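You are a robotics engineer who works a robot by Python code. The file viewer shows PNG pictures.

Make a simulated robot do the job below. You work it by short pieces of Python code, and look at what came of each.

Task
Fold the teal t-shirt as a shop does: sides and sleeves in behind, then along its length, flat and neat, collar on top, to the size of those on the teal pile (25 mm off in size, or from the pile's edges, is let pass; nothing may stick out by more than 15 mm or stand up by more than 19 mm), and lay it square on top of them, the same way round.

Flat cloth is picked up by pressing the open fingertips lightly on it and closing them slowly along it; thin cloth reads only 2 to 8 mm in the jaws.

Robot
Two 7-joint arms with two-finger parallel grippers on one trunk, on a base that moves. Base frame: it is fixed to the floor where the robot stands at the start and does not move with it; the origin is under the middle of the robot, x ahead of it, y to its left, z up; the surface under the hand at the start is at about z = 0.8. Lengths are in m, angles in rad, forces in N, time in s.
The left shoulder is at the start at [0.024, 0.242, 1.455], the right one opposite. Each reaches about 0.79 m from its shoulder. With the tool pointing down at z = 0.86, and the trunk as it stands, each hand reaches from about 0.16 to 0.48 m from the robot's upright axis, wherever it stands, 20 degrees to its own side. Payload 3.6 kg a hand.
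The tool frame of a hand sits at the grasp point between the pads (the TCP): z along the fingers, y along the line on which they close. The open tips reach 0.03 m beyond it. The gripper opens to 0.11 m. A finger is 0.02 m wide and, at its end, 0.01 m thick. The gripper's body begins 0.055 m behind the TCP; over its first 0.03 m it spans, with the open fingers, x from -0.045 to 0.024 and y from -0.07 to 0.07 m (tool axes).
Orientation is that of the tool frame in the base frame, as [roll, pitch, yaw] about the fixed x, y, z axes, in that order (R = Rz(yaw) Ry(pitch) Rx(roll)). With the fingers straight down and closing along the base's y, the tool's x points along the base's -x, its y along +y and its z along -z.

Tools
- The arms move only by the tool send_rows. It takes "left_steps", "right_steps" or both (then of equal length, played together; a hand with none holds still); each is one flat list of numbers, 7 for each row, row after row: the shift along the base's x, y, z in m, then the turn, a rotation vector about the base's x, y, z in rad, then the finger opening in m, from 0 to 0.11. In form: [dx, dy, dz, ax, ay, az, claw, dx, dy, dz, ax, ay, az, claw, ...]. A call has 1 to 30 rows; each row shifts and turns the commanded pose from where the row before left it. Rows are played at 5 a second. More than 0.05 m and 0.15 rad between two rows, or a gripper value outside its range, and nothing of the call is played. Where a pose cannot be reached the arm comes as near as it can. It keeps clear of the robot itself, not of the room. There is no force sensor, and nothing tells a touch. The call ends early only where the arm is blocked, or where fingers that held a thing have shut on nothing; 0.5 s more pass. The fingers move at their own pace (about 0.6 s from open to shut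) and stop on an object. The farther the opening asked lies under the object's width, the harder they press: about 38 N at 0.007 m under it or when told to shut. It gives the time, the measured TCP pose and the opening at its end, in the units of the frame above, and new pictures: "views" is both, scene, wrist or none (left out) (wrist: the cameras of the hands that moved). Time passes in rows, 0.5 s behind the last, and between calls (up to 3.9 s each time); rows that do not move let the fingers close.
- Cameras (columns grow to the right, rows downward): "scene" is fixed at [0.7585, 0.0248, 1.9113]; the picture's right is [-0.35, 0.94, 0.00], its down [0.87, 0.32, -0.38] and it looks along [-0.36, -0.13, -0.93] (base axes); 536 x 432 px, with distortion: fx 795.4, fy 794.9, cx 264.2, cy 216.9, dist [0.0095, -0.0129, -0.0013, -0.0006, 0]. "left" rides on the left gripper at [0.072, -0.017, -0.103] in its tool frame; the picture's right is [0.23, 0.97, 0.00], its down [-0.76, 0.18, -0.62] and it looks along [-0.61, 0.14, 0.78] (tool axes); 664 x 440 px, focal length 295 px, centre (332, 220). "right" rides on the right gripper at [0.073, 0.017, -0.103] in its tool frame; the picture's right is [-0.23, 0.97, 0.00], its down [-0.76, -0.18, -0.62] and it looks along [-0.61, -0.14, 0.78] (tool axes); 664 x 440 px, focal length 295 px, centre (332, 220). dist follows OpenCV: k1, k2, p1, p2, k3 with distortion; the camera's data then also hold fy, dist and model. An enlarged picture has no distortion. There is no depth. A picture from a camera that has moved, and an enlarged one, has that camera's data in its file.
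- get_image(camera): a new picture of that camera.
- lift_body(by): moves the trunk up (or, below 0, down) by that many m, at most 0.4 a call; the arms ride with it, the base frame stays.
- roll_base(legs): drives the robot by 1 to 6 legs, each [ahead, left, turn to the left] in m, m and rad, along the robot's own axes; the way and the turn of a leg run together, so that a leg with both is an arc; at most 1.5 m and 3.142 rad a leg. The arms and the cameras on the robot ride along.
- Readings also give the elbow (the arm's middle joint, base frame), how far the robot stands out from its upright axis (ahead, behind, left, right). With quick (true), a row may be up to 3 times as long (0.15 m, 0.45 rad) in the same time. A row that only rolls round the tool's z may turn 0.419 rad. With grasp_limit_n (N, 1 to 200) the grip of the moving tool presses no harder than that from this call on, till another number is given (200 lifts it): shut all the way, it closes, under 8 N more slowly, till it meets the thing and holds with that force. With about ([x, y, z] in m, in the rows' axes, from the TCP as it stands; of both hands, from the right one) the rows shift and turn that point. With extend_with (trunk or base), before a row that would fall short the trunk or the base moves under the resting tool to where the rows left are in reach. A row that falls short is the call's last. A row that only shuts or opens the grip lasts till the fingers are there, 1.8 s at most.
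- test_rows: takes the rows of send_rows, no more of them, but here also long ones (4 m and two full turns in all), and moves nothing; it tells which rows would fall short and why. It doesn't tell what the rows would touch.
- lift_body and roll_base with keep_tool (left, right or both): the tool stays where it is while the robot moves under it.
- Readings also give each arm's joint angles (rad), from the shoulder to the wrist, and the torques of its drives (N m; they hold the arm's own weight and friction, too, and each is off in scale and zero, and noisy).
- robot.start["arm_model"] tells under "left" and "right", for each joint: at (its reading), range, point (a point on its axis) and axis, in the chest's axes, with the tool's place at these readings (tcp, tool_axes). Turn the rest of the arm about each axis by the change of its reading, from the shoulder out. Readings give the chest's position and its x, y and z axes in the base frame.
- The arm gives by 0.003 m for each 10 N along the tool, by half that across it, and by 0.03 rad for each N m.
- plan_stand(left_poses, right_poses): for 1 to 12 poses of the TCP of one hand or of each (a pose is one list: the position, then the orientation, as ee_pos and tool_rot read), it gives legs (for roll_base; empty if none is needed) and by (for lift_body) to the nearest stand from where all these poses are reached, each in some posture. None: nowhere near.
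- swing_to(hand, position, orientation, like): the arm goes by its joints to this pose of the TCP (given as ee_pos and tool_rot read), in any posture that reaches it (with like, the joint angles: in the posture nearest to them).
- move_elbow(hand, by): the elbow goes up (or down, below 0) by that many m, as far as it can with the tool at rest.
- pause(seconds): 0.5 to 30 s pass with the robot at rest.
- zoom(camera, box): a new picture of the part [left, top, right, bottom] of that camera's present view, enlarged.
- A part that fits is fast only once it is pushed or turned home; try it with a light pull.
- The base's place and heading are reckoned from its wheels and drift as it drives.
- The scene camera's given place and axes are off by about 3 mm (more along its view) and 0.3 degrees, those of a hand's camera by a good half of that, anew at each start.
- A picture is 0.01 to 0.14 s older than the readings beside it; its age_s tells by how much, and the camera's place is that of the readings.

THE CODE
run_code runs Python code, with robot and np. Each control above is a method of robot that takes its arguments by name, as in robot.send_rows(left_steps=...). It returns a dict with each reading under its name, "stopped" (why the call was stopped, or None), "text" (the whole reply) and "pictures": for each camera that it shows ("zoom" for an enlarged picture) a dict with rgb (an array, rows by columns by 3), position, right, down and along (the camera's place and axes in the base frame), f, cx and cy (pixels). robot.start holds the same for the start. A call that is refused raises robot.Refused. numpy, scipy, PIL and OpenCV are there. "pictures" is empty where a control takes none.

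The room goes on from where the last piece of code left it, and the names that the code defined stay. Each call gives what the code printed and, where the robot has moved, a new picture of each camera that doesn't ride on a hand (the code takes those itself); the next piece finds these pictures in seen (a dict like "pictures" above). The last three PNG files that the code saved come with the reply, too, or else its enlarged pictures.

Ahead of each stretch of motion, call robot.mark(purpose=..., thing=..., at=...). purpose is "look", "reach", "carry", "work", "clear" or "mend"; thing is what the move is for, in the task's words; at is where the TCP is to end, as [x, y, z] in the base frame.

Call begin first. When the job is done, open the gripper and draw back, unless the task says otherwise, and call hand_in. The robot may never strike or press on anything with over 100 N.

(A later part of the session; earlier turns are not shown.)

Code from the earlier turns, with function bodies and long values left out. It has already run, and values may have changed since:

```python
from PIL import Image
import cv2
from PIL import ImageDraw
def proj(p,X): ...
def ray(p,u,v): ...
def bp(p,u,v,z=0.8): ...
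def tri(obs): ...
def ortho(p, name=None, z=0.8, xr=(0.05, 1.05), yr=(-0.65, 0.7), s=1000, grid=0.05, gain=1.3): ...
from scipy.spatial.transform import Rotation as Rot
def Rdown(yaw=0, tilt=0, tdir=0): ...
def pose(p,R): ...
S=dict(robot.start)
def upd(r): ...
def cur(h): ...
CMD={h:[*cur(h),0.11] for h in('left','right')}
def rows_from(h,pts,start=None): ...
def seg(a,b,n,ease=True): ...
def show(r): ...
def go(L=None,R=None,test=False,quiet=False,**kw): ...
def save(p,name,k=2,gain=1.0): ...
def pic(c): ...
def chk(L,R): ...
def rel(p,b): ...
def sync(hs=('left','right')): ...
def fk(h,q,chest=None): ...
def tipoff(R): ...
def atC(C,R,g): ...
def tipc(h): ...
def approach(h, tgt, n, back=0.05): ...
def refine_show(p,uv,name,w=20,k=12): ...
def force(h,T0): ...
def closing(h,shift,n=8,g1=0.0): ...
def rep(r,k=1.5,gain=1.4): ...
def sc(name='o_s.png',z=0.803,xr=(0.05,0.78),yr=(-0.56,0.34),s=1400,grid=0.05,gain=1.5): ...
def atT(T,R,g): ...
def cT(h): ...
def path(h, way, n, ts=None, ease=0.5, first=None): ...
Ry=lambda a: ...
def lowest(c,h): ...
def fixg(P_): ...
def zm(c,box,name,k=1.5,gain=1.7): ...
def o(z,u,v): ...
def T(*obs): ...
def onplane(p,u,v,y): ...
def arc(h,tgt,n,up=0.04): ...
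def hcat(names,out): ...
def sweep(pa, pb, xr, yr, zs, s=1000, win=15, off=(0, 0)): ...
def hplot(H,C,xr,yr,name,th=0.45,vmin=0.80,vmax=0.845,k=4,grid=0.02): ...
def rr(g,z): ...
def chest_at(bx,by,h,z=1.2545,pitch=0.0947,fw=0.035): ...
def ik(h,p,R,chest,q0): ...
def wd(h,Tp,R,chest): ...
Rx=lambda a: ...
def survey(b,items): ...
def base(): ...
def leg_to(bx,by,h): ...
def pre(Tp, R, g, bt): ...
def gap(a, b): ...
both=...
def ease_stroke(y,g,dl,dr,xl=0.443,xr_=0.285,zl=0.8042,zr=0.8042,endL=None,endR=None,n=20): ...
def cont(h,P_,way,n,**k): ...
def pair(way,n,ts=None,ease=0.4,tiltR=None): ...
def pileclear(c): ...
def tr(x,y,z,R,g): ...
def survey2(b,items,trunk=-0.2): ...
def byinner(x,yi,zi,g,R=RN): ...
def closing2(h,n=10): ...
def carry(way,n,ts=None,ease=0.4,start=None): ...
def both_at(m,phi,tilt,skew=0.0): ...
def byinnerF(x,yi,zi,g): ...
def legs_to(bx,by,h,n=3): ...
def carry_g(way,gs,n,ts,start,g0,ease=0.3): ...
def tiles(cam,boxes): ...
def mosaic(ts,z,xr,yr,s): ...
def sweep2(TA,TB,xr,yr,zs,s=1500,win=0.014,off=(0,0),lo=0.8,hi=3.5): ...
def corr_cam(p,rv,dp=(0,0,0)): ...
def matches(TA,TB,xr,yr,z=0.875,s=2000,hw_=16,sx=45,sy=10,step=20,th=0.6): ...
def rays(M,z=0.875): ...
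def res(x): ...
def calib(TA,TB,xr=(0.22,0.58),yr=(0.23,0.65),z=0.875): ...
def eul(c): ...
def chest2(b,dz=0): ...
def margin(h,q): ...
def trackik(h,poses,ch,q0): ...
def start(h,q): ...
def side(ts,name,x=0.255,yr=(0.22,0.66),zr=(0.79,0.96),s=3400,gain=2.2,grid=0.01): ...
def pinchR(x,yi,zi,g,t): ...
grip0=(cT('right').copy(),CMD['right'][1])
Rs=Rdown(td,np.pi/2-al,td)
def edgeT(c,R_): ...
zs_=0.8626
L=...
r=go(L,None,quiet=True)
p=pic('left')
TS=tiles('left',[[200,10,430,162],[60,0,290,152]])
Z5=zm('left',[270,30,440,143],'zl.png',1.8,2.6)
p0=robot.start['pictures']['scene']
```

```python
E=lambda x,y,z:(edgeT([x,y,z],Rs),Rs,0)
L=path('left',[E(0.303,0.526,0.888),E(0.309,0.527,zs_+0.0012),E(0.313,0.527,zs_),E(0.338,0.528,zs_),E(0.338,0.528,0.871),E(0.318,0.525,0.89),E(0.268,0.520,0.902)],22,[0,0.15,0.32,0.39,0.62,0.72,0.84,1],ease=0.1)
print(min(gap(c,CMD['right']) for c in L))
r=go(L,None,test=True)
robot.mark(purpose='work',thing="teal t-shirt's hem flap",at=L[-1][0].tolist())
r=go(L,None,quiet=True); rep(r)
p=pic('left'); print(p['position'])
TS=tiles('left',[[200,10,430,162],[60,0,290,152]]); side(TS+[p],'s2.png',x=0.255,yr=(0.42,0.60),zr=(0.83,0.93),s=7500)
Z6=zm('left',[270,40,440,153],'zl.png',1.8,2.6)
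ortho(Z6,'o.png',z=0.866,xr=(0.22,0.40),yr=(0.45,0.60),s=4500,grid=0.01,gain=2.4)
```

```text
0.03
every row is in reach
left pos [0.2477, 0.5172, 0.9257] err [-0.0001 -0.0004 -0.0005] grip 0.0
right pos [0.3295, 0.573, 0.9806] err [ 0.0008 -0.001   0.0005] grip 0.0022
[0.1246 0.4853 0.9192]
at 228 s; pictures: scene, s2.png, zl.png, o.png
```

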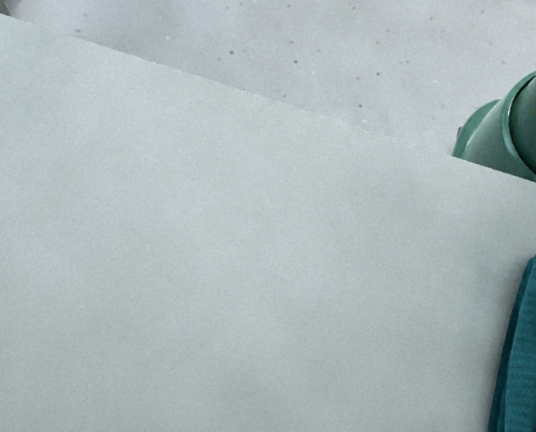

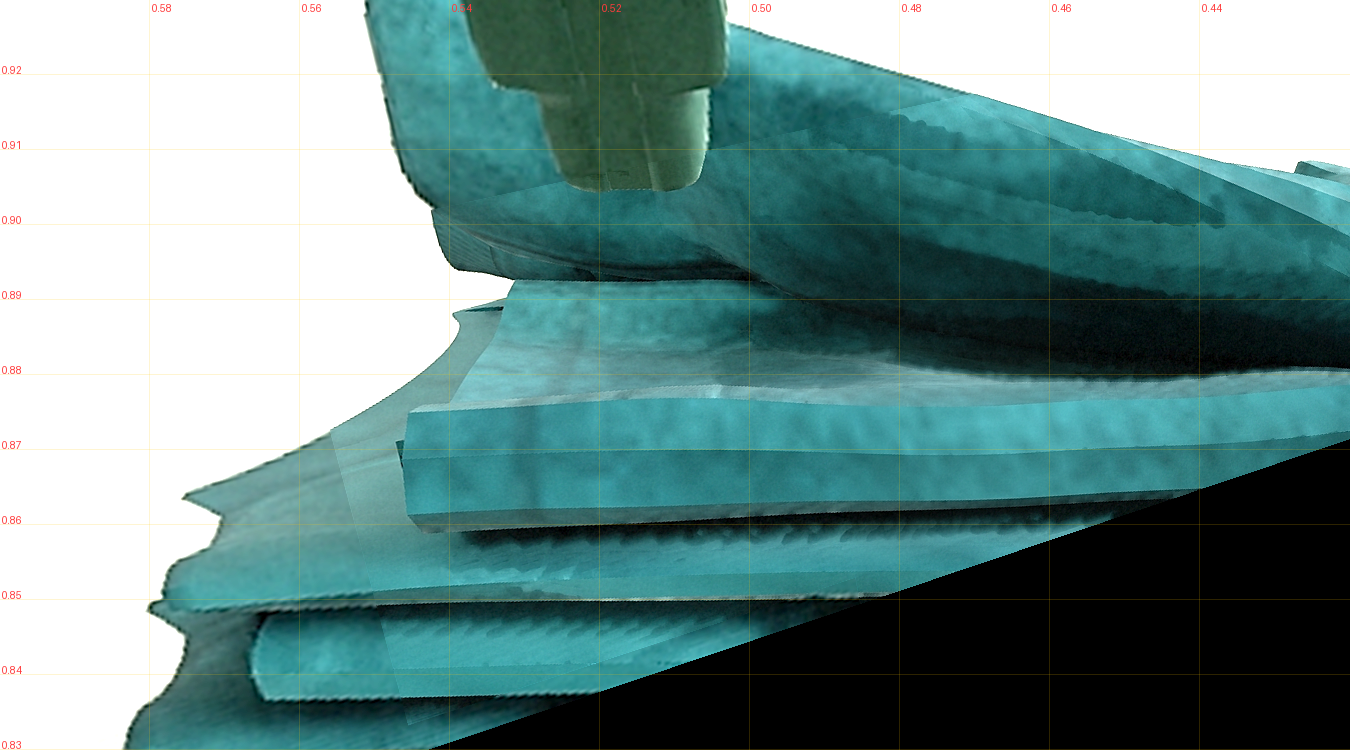

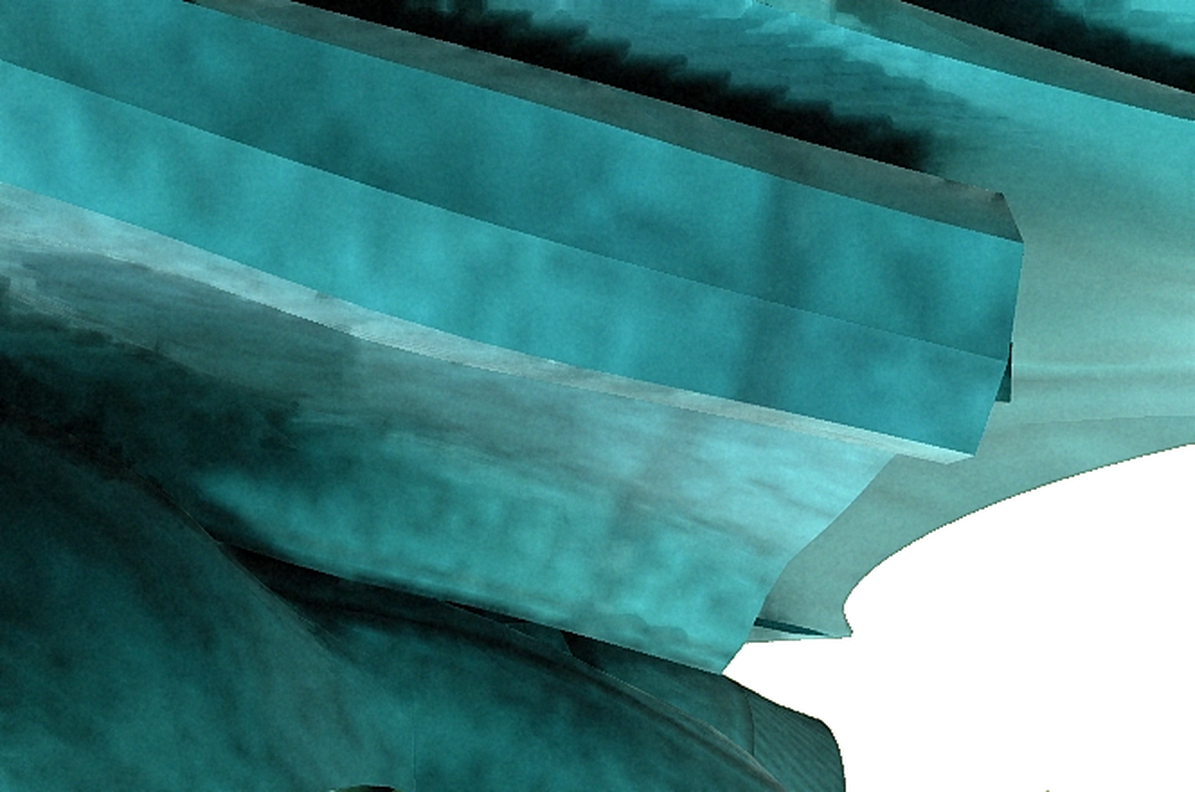

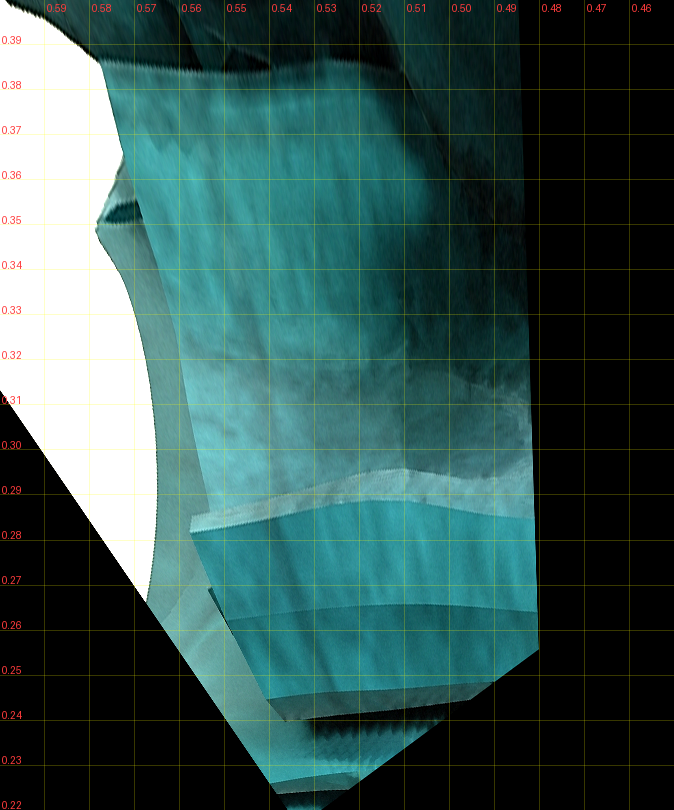

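```python
Rv=Rdown(-0.85,np.pi/2-0.45,-0.85)
L=path('left',[([0.225,0.55,0.915],Rdown(-0.3,np.pi/2-0.5,-0.3),0),([0.225,0.61,0.905],Rv,0)],11,[0,0.45,1])
print([gap(c,CMD['right']) for c in L],lowest(L[-1],'left'))
ch=chest2(base()); l=trackik('left',L[2::2],ch,S['left_joint angles']); print(fk('left',l[-1][0],ch)[3][3],l[-1])
r=go(L,None,test=True)
if 'every row' in r['text']:
    robot.mark(purpose='look',thing="teal t-shirt's hem layers",at=L[-1][0].tolist())
    r=go(L,None); p=pic('left'); print(p['position'])
    save(p,'left.png',1.5,1.6)
    u,v=proj(p,[0.30,0.55,0.875]); Z7=zm('left',[int(u-90),int(v-60),int(u+90),int(v+59)],'zl.png',1.8,2.6)
```

```text
[np.float64(0.087), np.float64(0.093), np.float64(0.101), np.float64(0.107), np.float64(0.109), np.float64(0.102), np.float64(0.094), np.float64(0.089), np.float64(0.087), np.float64(0.087), np.float64(0.088)] (np.float64(0.92), np.float64(0.868), np.float64(0.941))
[-0.11018862  0.86288139  1.17727736] (array([ 1.41874527,  0.6532718 , -2.08359267,  1.6392958 ,  0.24063797,
        0.32841319,  0.73846891]), np.float64(2.0013283007098082e-05))
every row is in reach
stopped: None
  clock 231.0
  left_ee_pos [0.2069, 0.6306, 0.9173]
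  left_tool_rot [-3.138, 1.122, 2.297]
  left_grip_width 0.0
  left_joint angles [1.501, 0.611, -2.213, 1.641, 0.557, 0.375, 0.463]
  left_elbow [-0.0961, 0.8599, 1.1939]
  right_ee_pos [0.3294, 0.5732, 0.9805]
  right_tool_rot [2.945, 0.302, -0.002]
  right_grip_width 0.0022
  right_joint angles [1.445, 0.024, -1.445, 0.716, 2.337, -2.211, -1.143]
  right_elbow [0.262, 0.3489, 1.191]
  chest position [-0.1308, 0.3707, 1.2564]
  robot x, y, heading [-0.1612, 0.3517, 0.543]
[0.1115 0.7126 0.8976]
at 231 s; pictures: scene, left.png, zl.png
```

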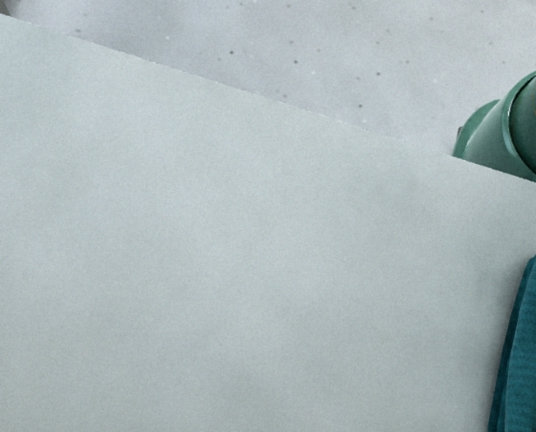

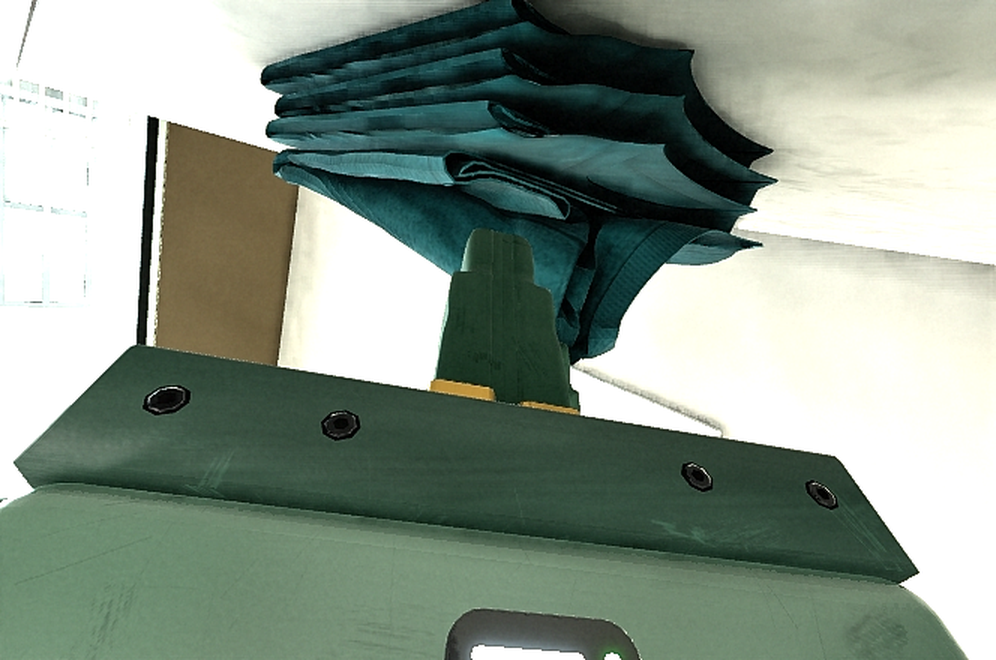

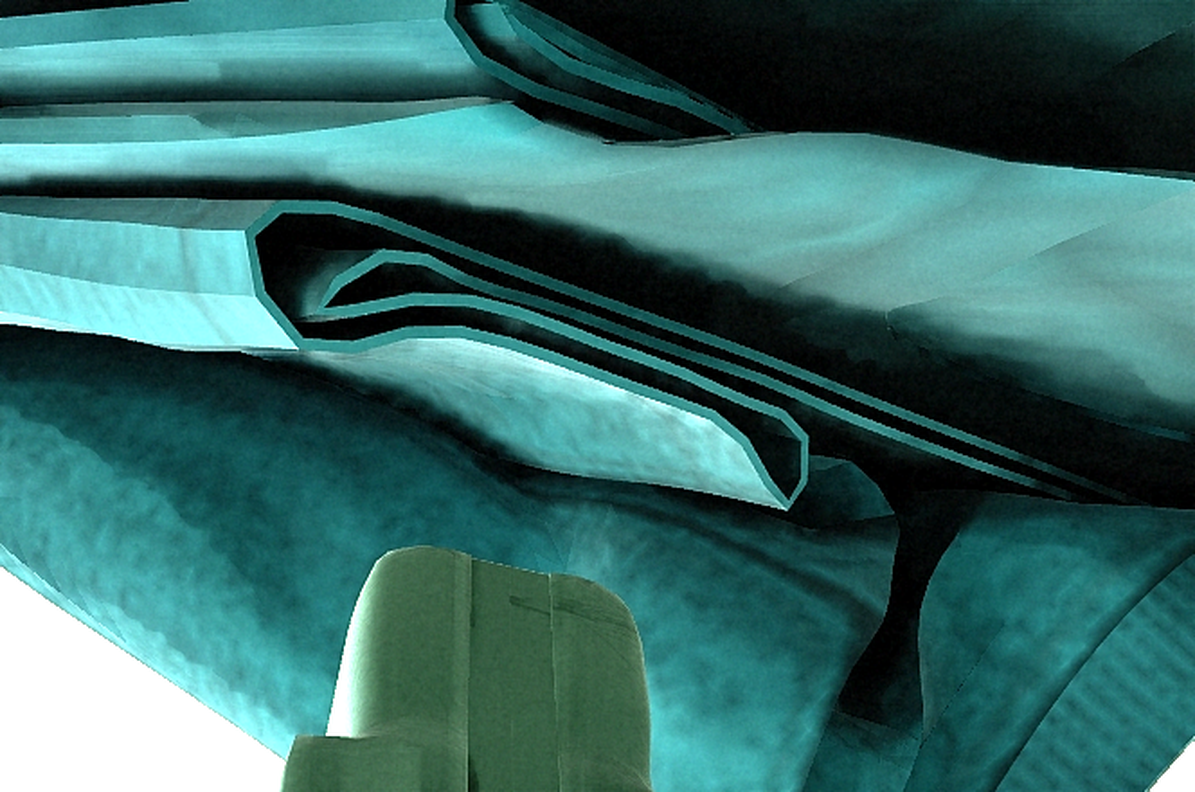

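```python
print('loop low',T((Z7,247,230),(Z6,1022,242)))
print('loop mid',T((Z7,254,296),(Z6,1006,358)))
print('loop top',T((Z7,300,348),(Z6,975,454)))
print('seam',T((Z7,789,509),(Z6,721,672)))
p7=pic('left')
def endview(ts,name,y0=0.5425,sl=0.13,xr=(0.22,0.46),zr=(0.83,0.97),s=6000,gain=2.4):
    W=int((xr[1]-xr[0])*s);H=int((zr[1]-zr[0])*s)
    xx,zz=np.meshgrid(xr[1]-(np.arange(W)+.5)/s,zr[1]-(np.arange(H)+.5)/s); X=np.stack([xx,y0+sl*(xx-0.25),zz],-1)
    acc=np.zeros((H,W,3),'f4'); ws=np.zeros((H,W),'f4')
    for p in ts:
        u,v=proj(p,X); h,w=p['rgb'].shape[:2]; wt=(np.clip(np.minimum(np.minimum(u,w-1-u),np.minimum(v,h-1-v))/20,0,1)*(p['f']/295)**4).astype('f4')
        acc+=cv2.remap(p['rgb'],u.astype('f4'),v.astype('f4'),cv2.INTER_CUBIC)*wt[...,None]; ws+=wt
    o_=255*np.clip(acc/np.maximum(ws,1e-6)[...,None]/255*gain,0,1)**0.75
    im=Image.fromarray(o_.astype('u1')); d=ImageDraw.Draw(im,'RGBA')
    for z in np.arange(np.ceil(zr[0]/.01)*.01,zr[1],.01):
        r=(zr[1]-z)*s; d.line([(0,r),(W,r)],fill=(255,200,0,45)); d.text((2,r-11),f'{z:.2f}',fill=(255,60,60,255))
    for x in np.arange(np.ceil(xr[0]/0.01)*0.01,xr[1],0.01):
        c=(xr[1]-x)*s; d.line([(c,0),(c,H)],fill=(255,200,0,45)); d.text((c+2,2),f'{x:.2f}',fill=(255,60,60,255))
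    im.save(name)
endview(tiles('left',[[280,70,480,203],[280,130,480,263]])+[p7],'e.png')
```

```text
loop low ([0.2475, 0.5421, 0.8669], [[-1.9, -11.5], [-5.1, 20.2]])
loop mid ([0.249, 0.5435, 0.8731], [[-1.5, -11.3], [-4.6, 19.5]])
loop top ([0.2548, 0.5455, 0.877], [[-0.9, -10.5], [-3.8, 17.3]])
seam ([0.3314, 0.5586, 0.8793], [[0.5, -9.9], [-1.9, 12.8]])
at 231 s; pictures: e.png
```

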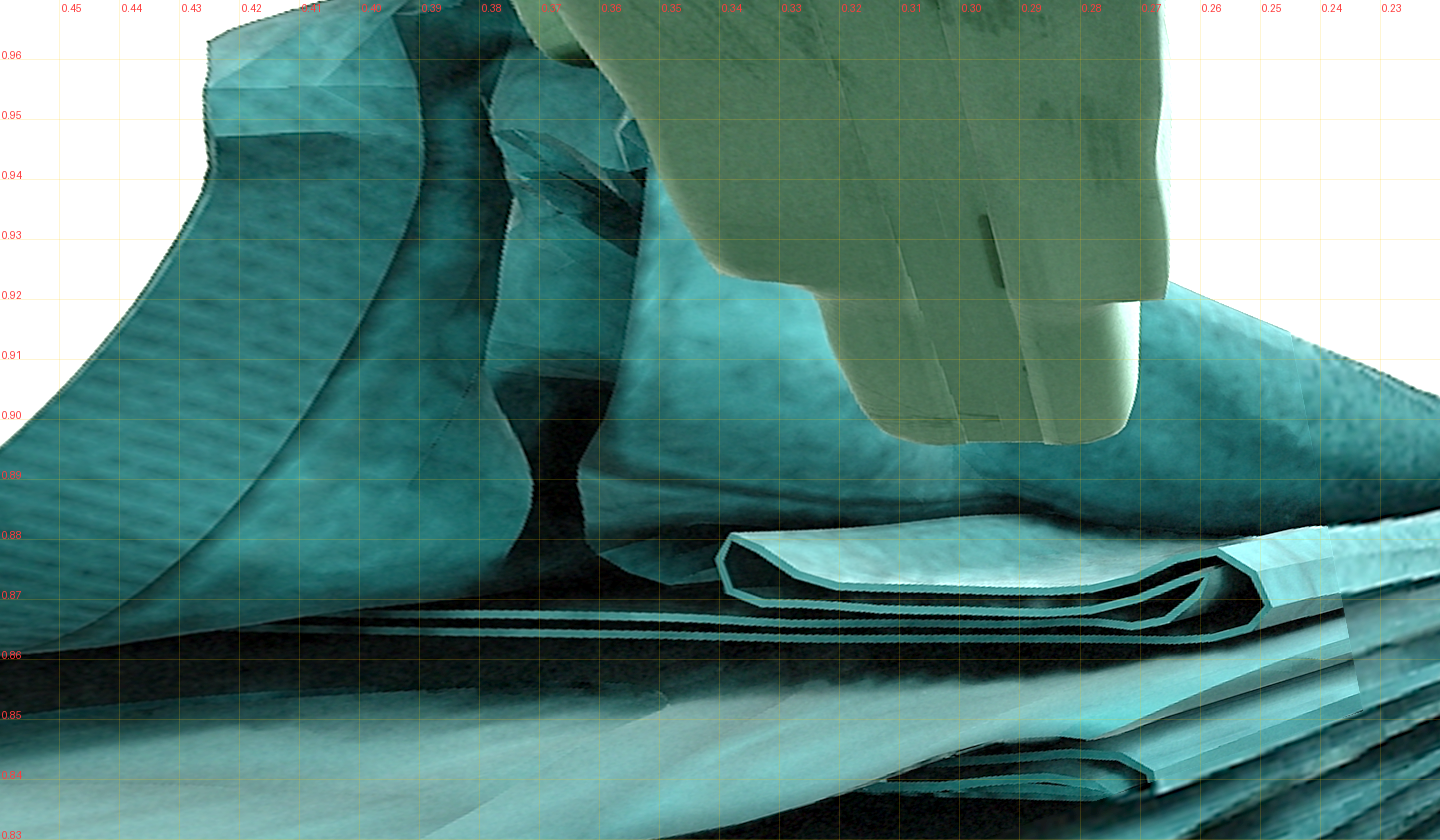

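```python
zs_=0.8624
L=path('left',[([0.228,0.552,0.917],Rdown(-0.3,np.pi/2-0.5,-0.3),0),E(0.275,0.529,0.895),E(0.303,0.528,0.88),E(0.307,0.528,zs_+0.0012),E(0.311,0.528,zs_),E(0.341,0.530,zs_)],25,[0,0.22,0.42,0.54,0.65,0.72,1],ease=0.1)
print(min(gap(c,CMD['right']) for c in L))
r=go(L,None,test=True)
if 'every row' in r['text']:
    robot.mark(purpose='work',thing="teal t-shirt's hem flap",at=L[-1][0].tolist())
    r=go(L,None); p=pic('left'); print(p['position'])
    TS=tiles('left',[[250,40,480,192],[380,40,610,192]]); side(TS+[p],'s2.png',x=0.255,yr=(0.44,0.60),zr=(0.83,0.92),s=7500)
```

```text
0.031
every row is in reach
stopped: None
  clock 236.4
  left_ee_pos [0.3207, 0.527, 0.8861]
  left_tool_rot [-3.137, 1.021, -3.015]
  left_grip_width 0.0
  left_joint angles [0.557, 0.0, -1.077, 1.456, -0.026, -1.061, 1.164]
  left_elbow [-0.095, 0.6441, 0.9811]
  right_ee_pos [0.3295, 0.573, 0.9806]
  right_tool_rot [2.946, 0.302, -0.002]
  right_grip_width 0.0022
  right_joint angles [1.447, 0.026, -1.445, 0.719, 2.339, -2.213, -1.141]
  right_elbow [0.2622, 0.3491, 1.1899]
  chest position [-0.1306, 0.3706, 1.2559]
  robot x, y, heading [-0.1612, 0.3517, 0.543]
[0.1973 0.4948 0.8795]
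at 236 s; pictures: scene, s2.png
```

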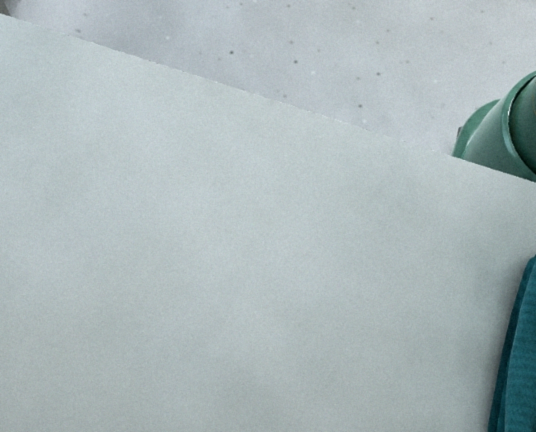

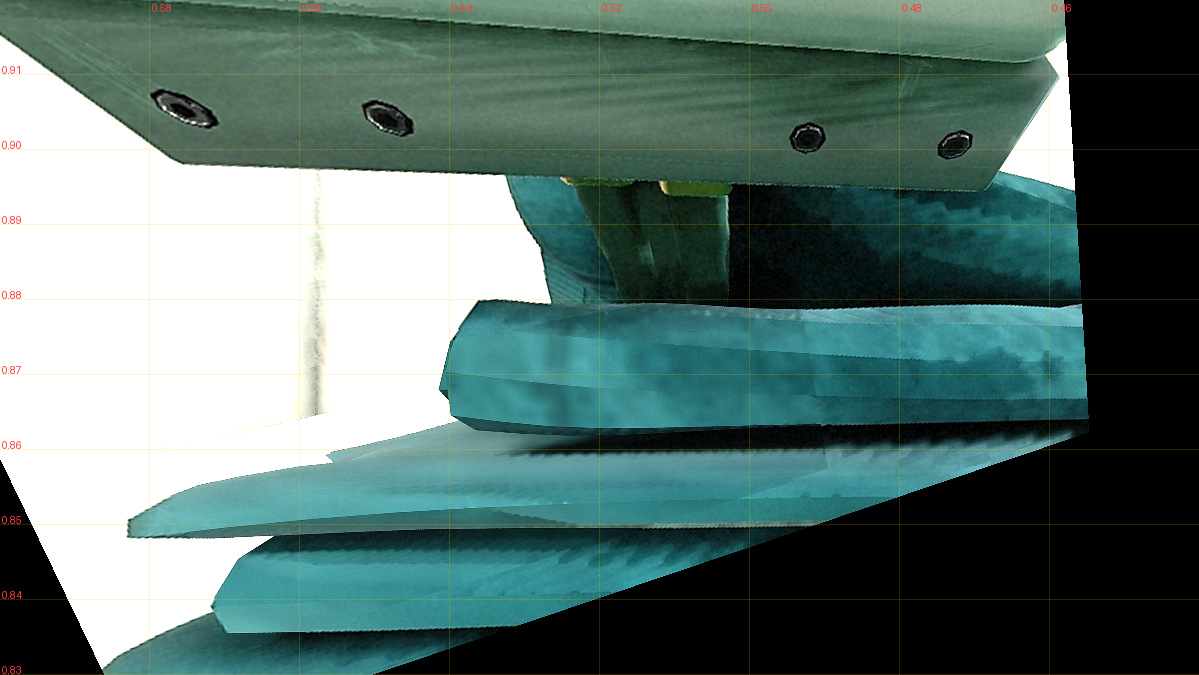

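```python
L=path('left',[E(0.340,0.530,0.874),E(0.325,0.528,0.894),E(0.27,0.528,0.91),E(0.19,0.53,0.915)],12,[0,0.2,0.4,0.68,1],ease=0.15)
print(min(gap(c,CMD['right']) for c in L))
robot.mark(purpose='clear',thing="teal t-shirt's hem flap",at=L[-1][0].tolist())
r=go(L,None,quiet=True); rep(r); p=pic('left'); print(p['position'])
TS=tiles('left',[[230,30,460,182],[60,0,290,152]]); side(TS+[p],'s2.png',x=0.255,yr=(0.36,0.62),zr=(0.83,0.95),s=5600)
Z8=zm('left',[270,40,440,153],'zl.png',1.8,2.6)
```

```text
0.027
left pos [0.1701, 0.5265, 0.9392] err [ 0.0003 -0.0011 -0.    ] grip 0.0
right pos [0.3294, 0.5731, 0.9805] err [ 0.0007 -0.0009  0.0004] grip 0.0022
[0.0466 0.4948 0.9322]
at 239 s; pictures: scene, s2.png, zl.png
```

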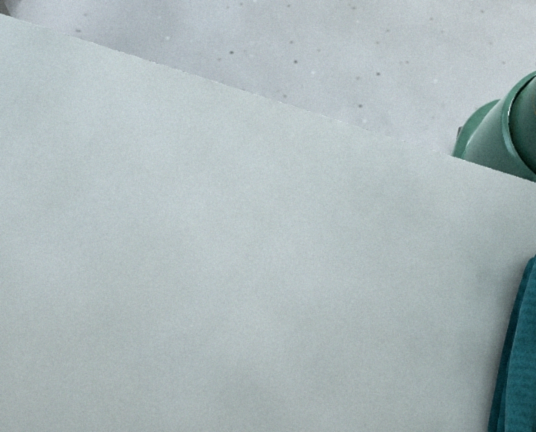

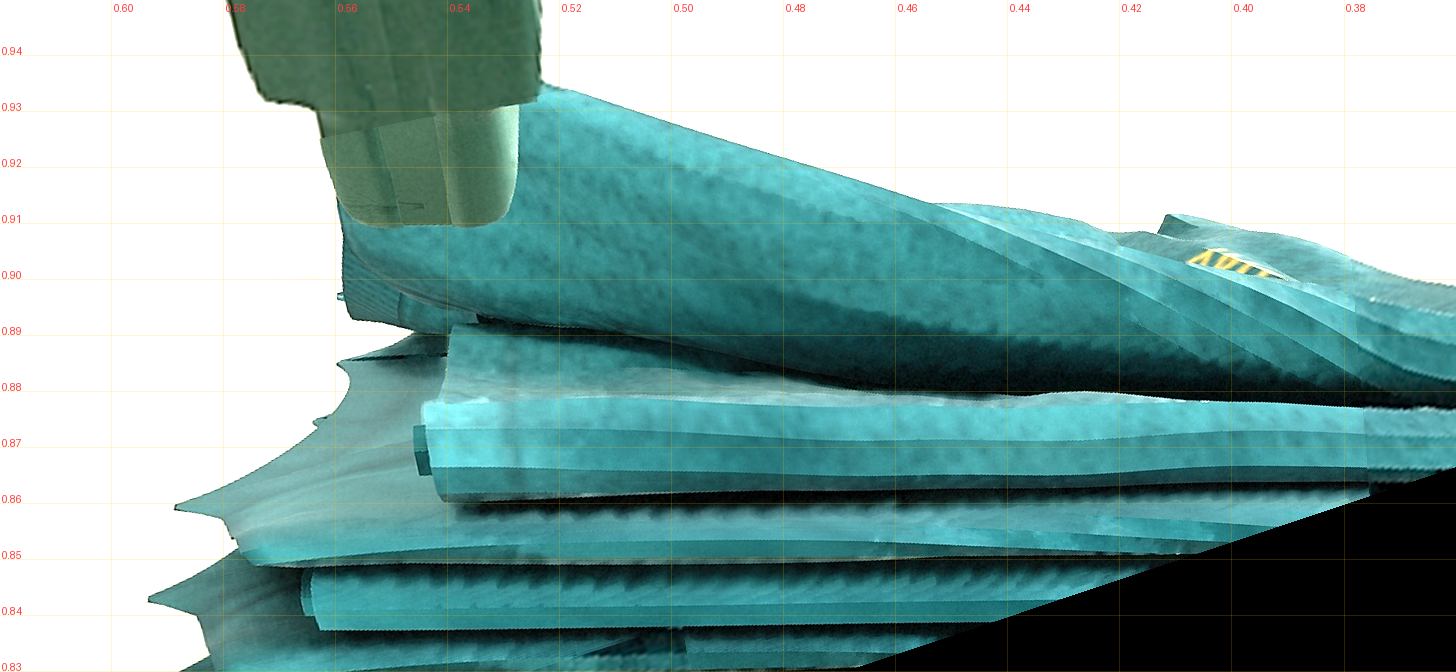

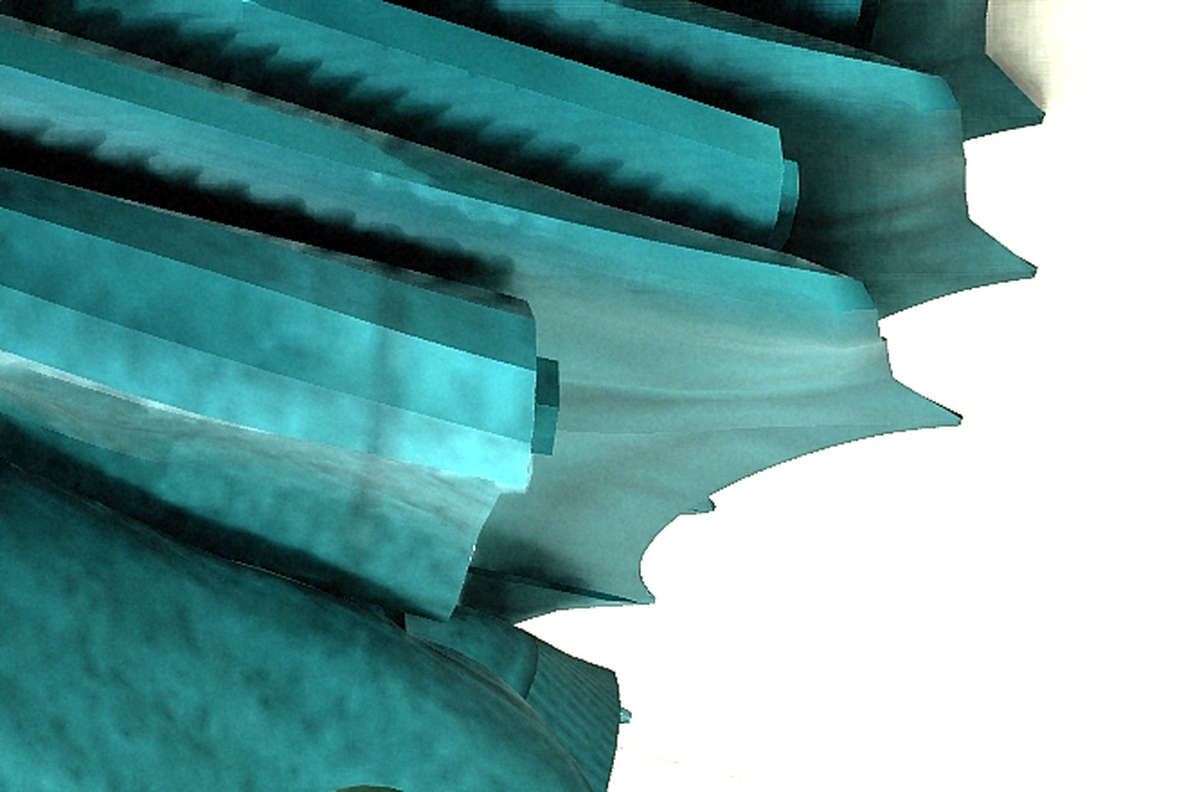

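```python
print(grip0[0])
R=path('right',[([0.284,0.570,0.917],Rot.from_rotvec([0,0.25,0])*Rdown(np.pi,0.22,-np.pi/2),0),([0.269,0.574,0.888],Rot.from_rotvec([0,0.08,0])*Rdown(np.pi,0.24,-np.pi/2),0),([0.268,0.576,0.872],Rdown(np.pi,0.24,-np.pi/2),0)],14,[0,0.45,0.8,1],ease=0.3)
r=go(None,R,test=True)
if 'every row' in r['text']:
    robot.mark(purpose='work',thing="teal t-shirt's near shoulder",at=R[-1][0].tolist())
    r=go(None,R,quiet=True); rep(r); p=pic('left')
    TS=tiles('left',[[230,30,460,182],[60,0,290,152]]); side(TS+[p],'s2.png',x=0.255,yr=(0.36,0.64),zr=(0.83,0.94),s=5400)
    save(pic('right'),'right.png',1.5,1.5)
```

```text
[0.271      0.56888535 0.86342784]
every row is in reach
left pos [0.1701, 0.5267, 0.9391] err [ 0.0003 -0.0009 -0.0001] grip 0.0
right pos [0.2683, 0.5816, 0.9012] err [ 0.0003 -0.0015  0.0001] grip 0.0021
at 243 s; pictures: scene, s2.png, right.png
```

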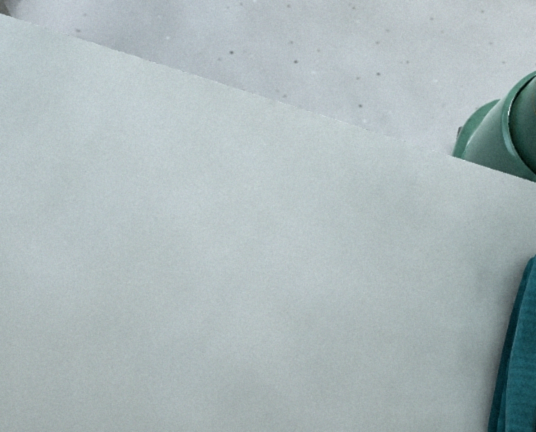

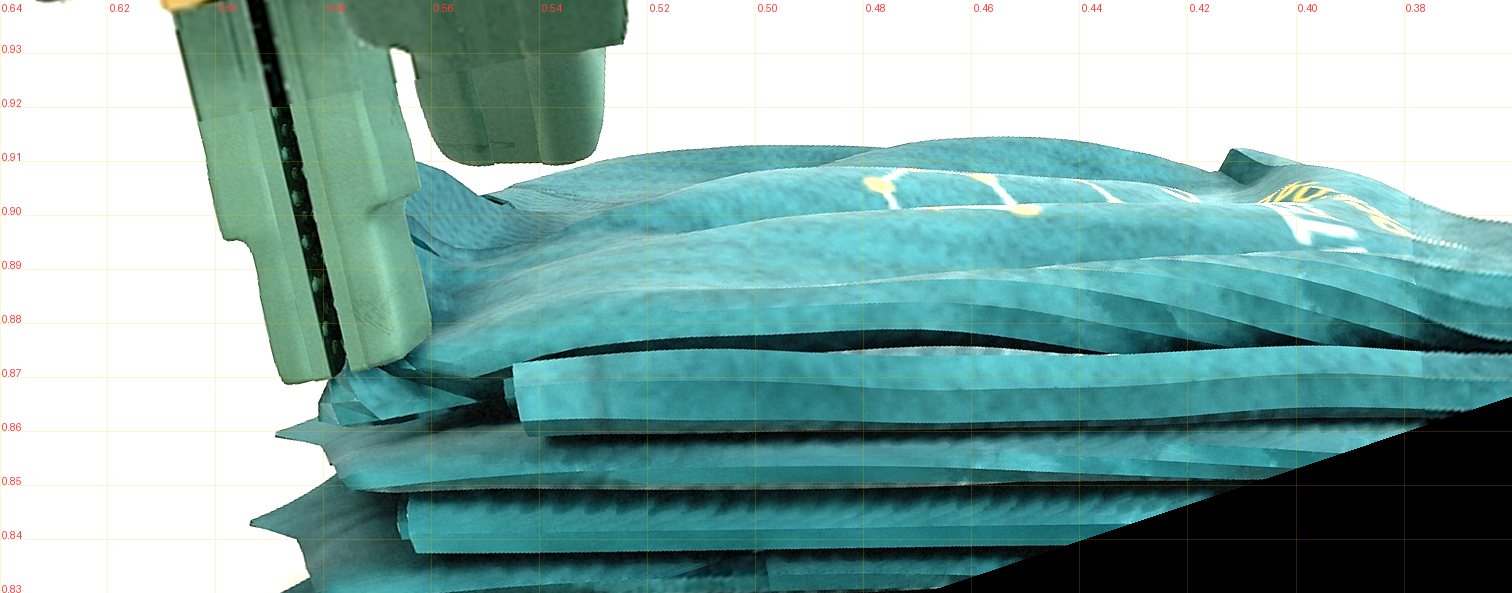

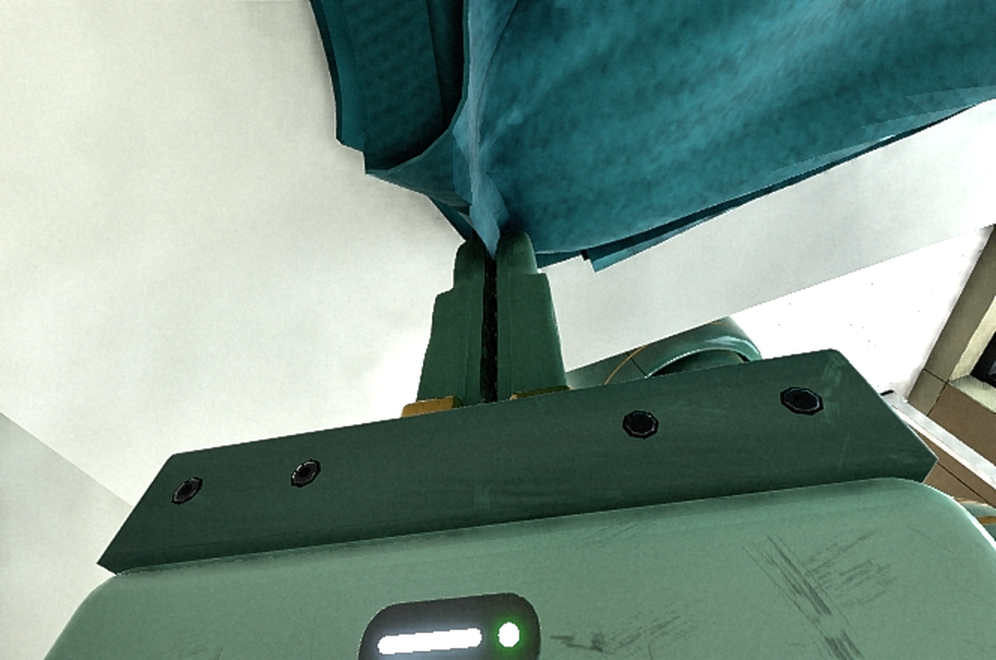

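```python
pr_=pic('right'); print([bp(pr_,597/1.5,270/1.5,z).round(4) for z in(0.866,0.872)])
R=[atT(*pinchR(0.268,0.572,0.8675,0.0,0.24))]
for g in (0.013,0.021,0.029,0.037):
    f_=(0.038-g)/0.03; t=0.13+0.11*f_**1.5; zi=0.8622+(g+0.01)*np.sin(t)
    R.append(atT(*pinchR(0.268,0.572,zi,g,t)))
last=(R[-1][0]+0.03*R[-1][1].as_matrix()[:,2],R[-1][1],R[-1][2])
R+=path('right',[([0.269,0.591,0.885],last[1],0.04),([0.29,0.575,0.955],Rdown(np.pi,0.05,-np.pi/2),0.04)],7,[0,0.4,1],first=last,ease=0.2)
r=go(None,R,test=True)
robot.mark(purpose='clear',thing="teal t-shirt's near shoulder",at=R[-1][0].tolist())
r=go(None,R,quiet=True); rep(r); p=pic('left')
TS=tiles('left',[[230,30,460,182],[60,0,290,152]]); side(TS+[p],'s2.png',x=0.255,yr=(0.36,0.64),zr=(0.83,0.94),s=5400)
pr_=pic('right'); save(pr_,'right.png',1.5,1.5); ortho(pr_,'o.png',z=0.868,xr=(0.2,0.42),yr=(0.4,0.68),s=3000,grid=0.02,gain=1.6)
```

```text
[array([0.2471, 0.5376, 0.866 ]), array([0.2512, 0.5398, 0.872 ])]
every row is in reach
left pos [0.1701, 0.5269, 0.939] err [ 0.0003 -0.0007 -0.0002] grip 0.0
right pos [0.2903, 0.5754, 0.9855] err [ 0.0003 -0.0011  0.0005] grip 0.0402
at 245 s; pictures: scene, s2.png, right.png, o.png
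```

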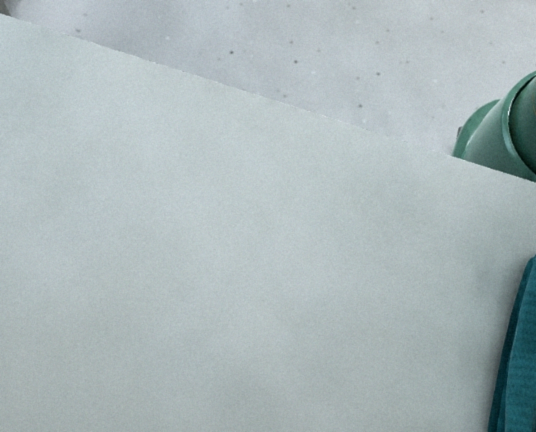

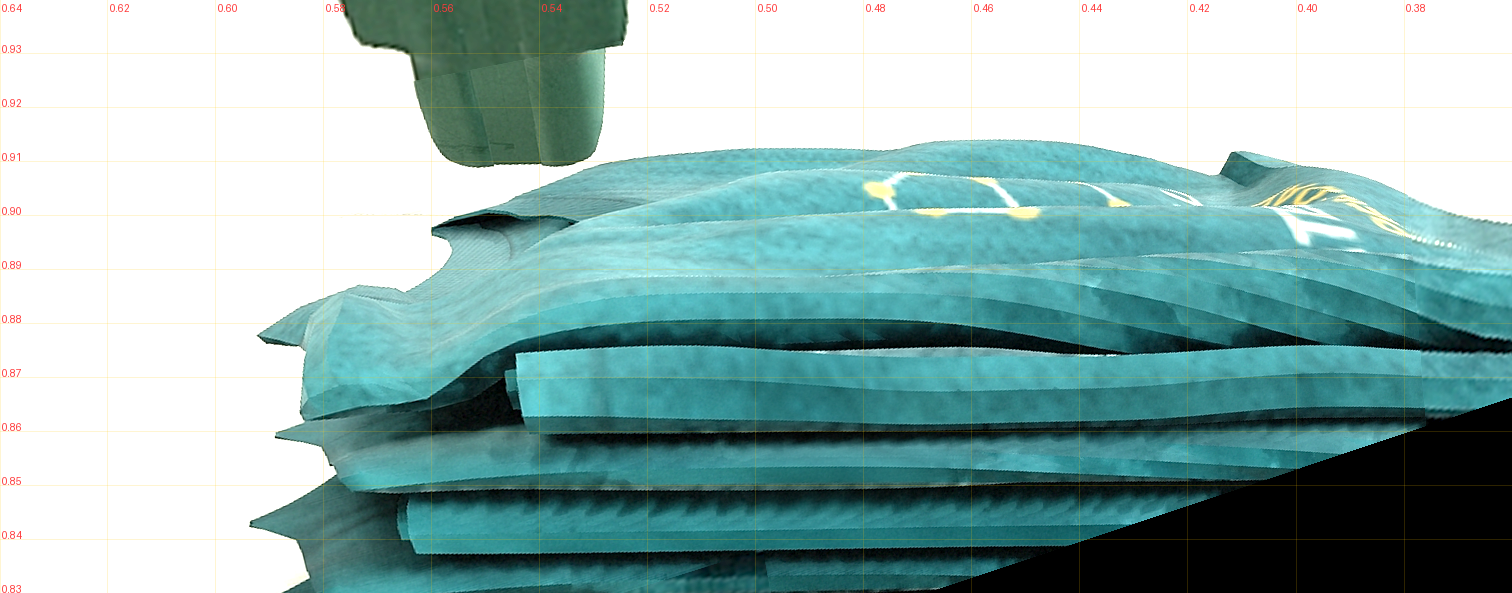

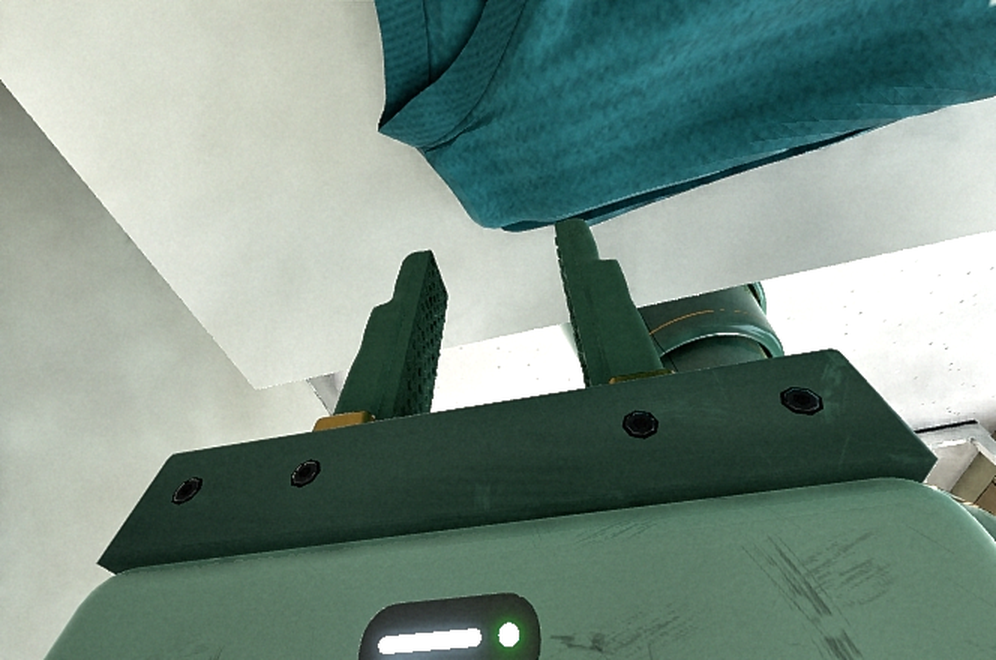

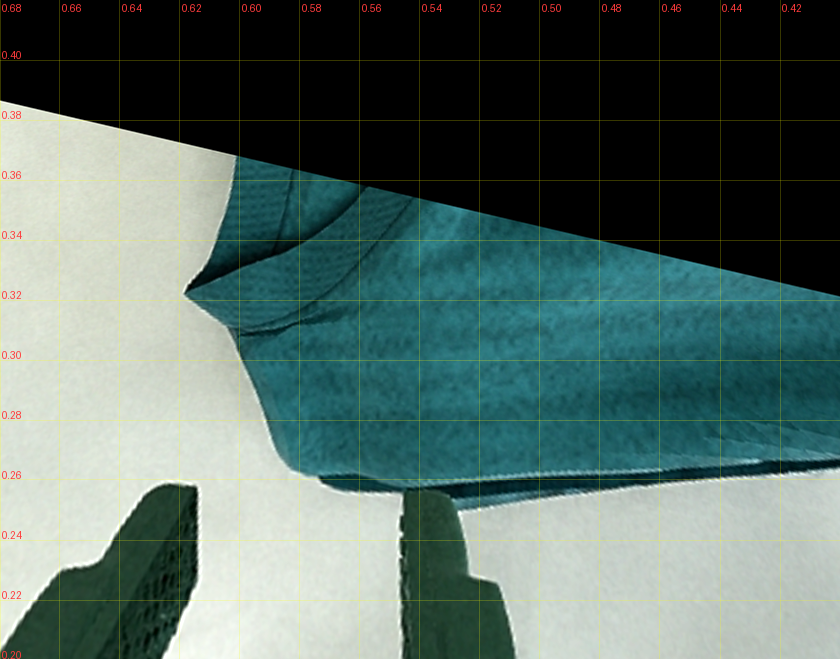

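```python
RL=Rdown(0.03,0.10,np.pi); RR=Rdown(np.pi+0.03,0.08,0)
L=path('left',[([0.21,0.50,1.0],Rdown(0.06,0.55,0.06),0.05),([0.30,0.43,1.085],RL,0.11)],16,[0,0.5,1])
R=path('right',[([0.39,0.51,1.04],Rdown(np.pi,0,0),0.08),([0.505,0.43,1.085],RR,0.11)],16,[0,0.5,1])
fixg(L); print(min(gap(a,b) for a,b in zip(L,R)))
r=go(L,R,test=True)
if 'every row' in r['text']:
    robot.mark(purpose='look',thing='teal t-shirt on the pile',at=L[-1][0].tolist())
    r=go(L,R); P={c:pic(c) for c in('left','right')}; P5=P
    save(P['left'],'left.png',1.5,1.5); save(P['right'],'right.png',1.5,1.5)
    both(P,xr=(0.2,0.6),yr=(0.2,0.68),z=0.875,s=1700)
```

```text
0.045
left hand would fall short: row 16 (row 16: joint 2 at its end (1 is at the shoulder); short by 0.009 m and 0.035 rad; no clear posture reaches the last pose from here; it does with the base 0.071 m ahead and -0.071 to the left; with extend_with the robot looks for a place from which the rows are in reach)
at 245 s; pictures: scene
```

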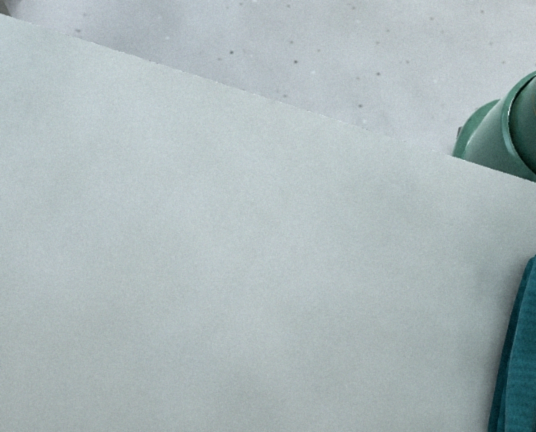

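```python
RL=Rdown(0.03,0.05,np.pi)
L=path('left',[([0.21,0.51,1.0],Rdown(0.06,0.55,0.06),0.05),([0.30,0.455,1.085],RL,0.11)],16,[0,0.5,1])
R=path('right',[([0.40,0.52,1.04],Rdown(np.pi,0,0),0.08),([0.505,0.455,1.085],Rdown(np.pi+0.03,0.05,0),0.11)],16,[0,0.5,1])
fixg(L); print(min(gap(a,b) for a,b in zip(L,R)))
r=go(L,R,test=True)
if 'every row' in r['text']:
    robot.mark(purpose='look',thing='teal t-shirt on the pile',at=L[-1][0].tolist())
    r=go(L,R); P={c:pic(c) for c in('left','right')}; P5=P
    save(P['left'],'left.png',1.5,1.5); save(P['right'],'right.png',1.5,1.5)
    both(P,xr=(0.2,0.6),yr=(0.2,0.68),z=0.875,s=1700)
```

```text
0.063
every row is in reach
stopped: None
  clock 250.4
  left_ee_pos [0.3023, 0.4545, 1.114]
  left_tool_rot [3.138, -0.052, -3.112]
  left_grip_width 0.1099
  left_joint angles [1.587, -0.391, -1.22, 0.871, 2.175, -2.354, 1.588]
  left_elbow [0.0742, 0.607, 1.244]
  right_ee_pos [0.5038, 0.454, 1.1149]
  right_tool_rot [3.136, -0.05, 0.028]
  right_grip_width 0.1075
  right_joint angles [1.653, 0.456, -1.342, 0.941, 2.122, -2.135, -1.426]
  right_elbow [0.3189, 0.2281, 1.259]
  chest position [-0.1307, 0.3706, 1.2569]
  robot x, y, heading [-0.1612, 0.3517, 0.543]
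at 250 s; pictures: scene, left.png, right.png, both.png
```

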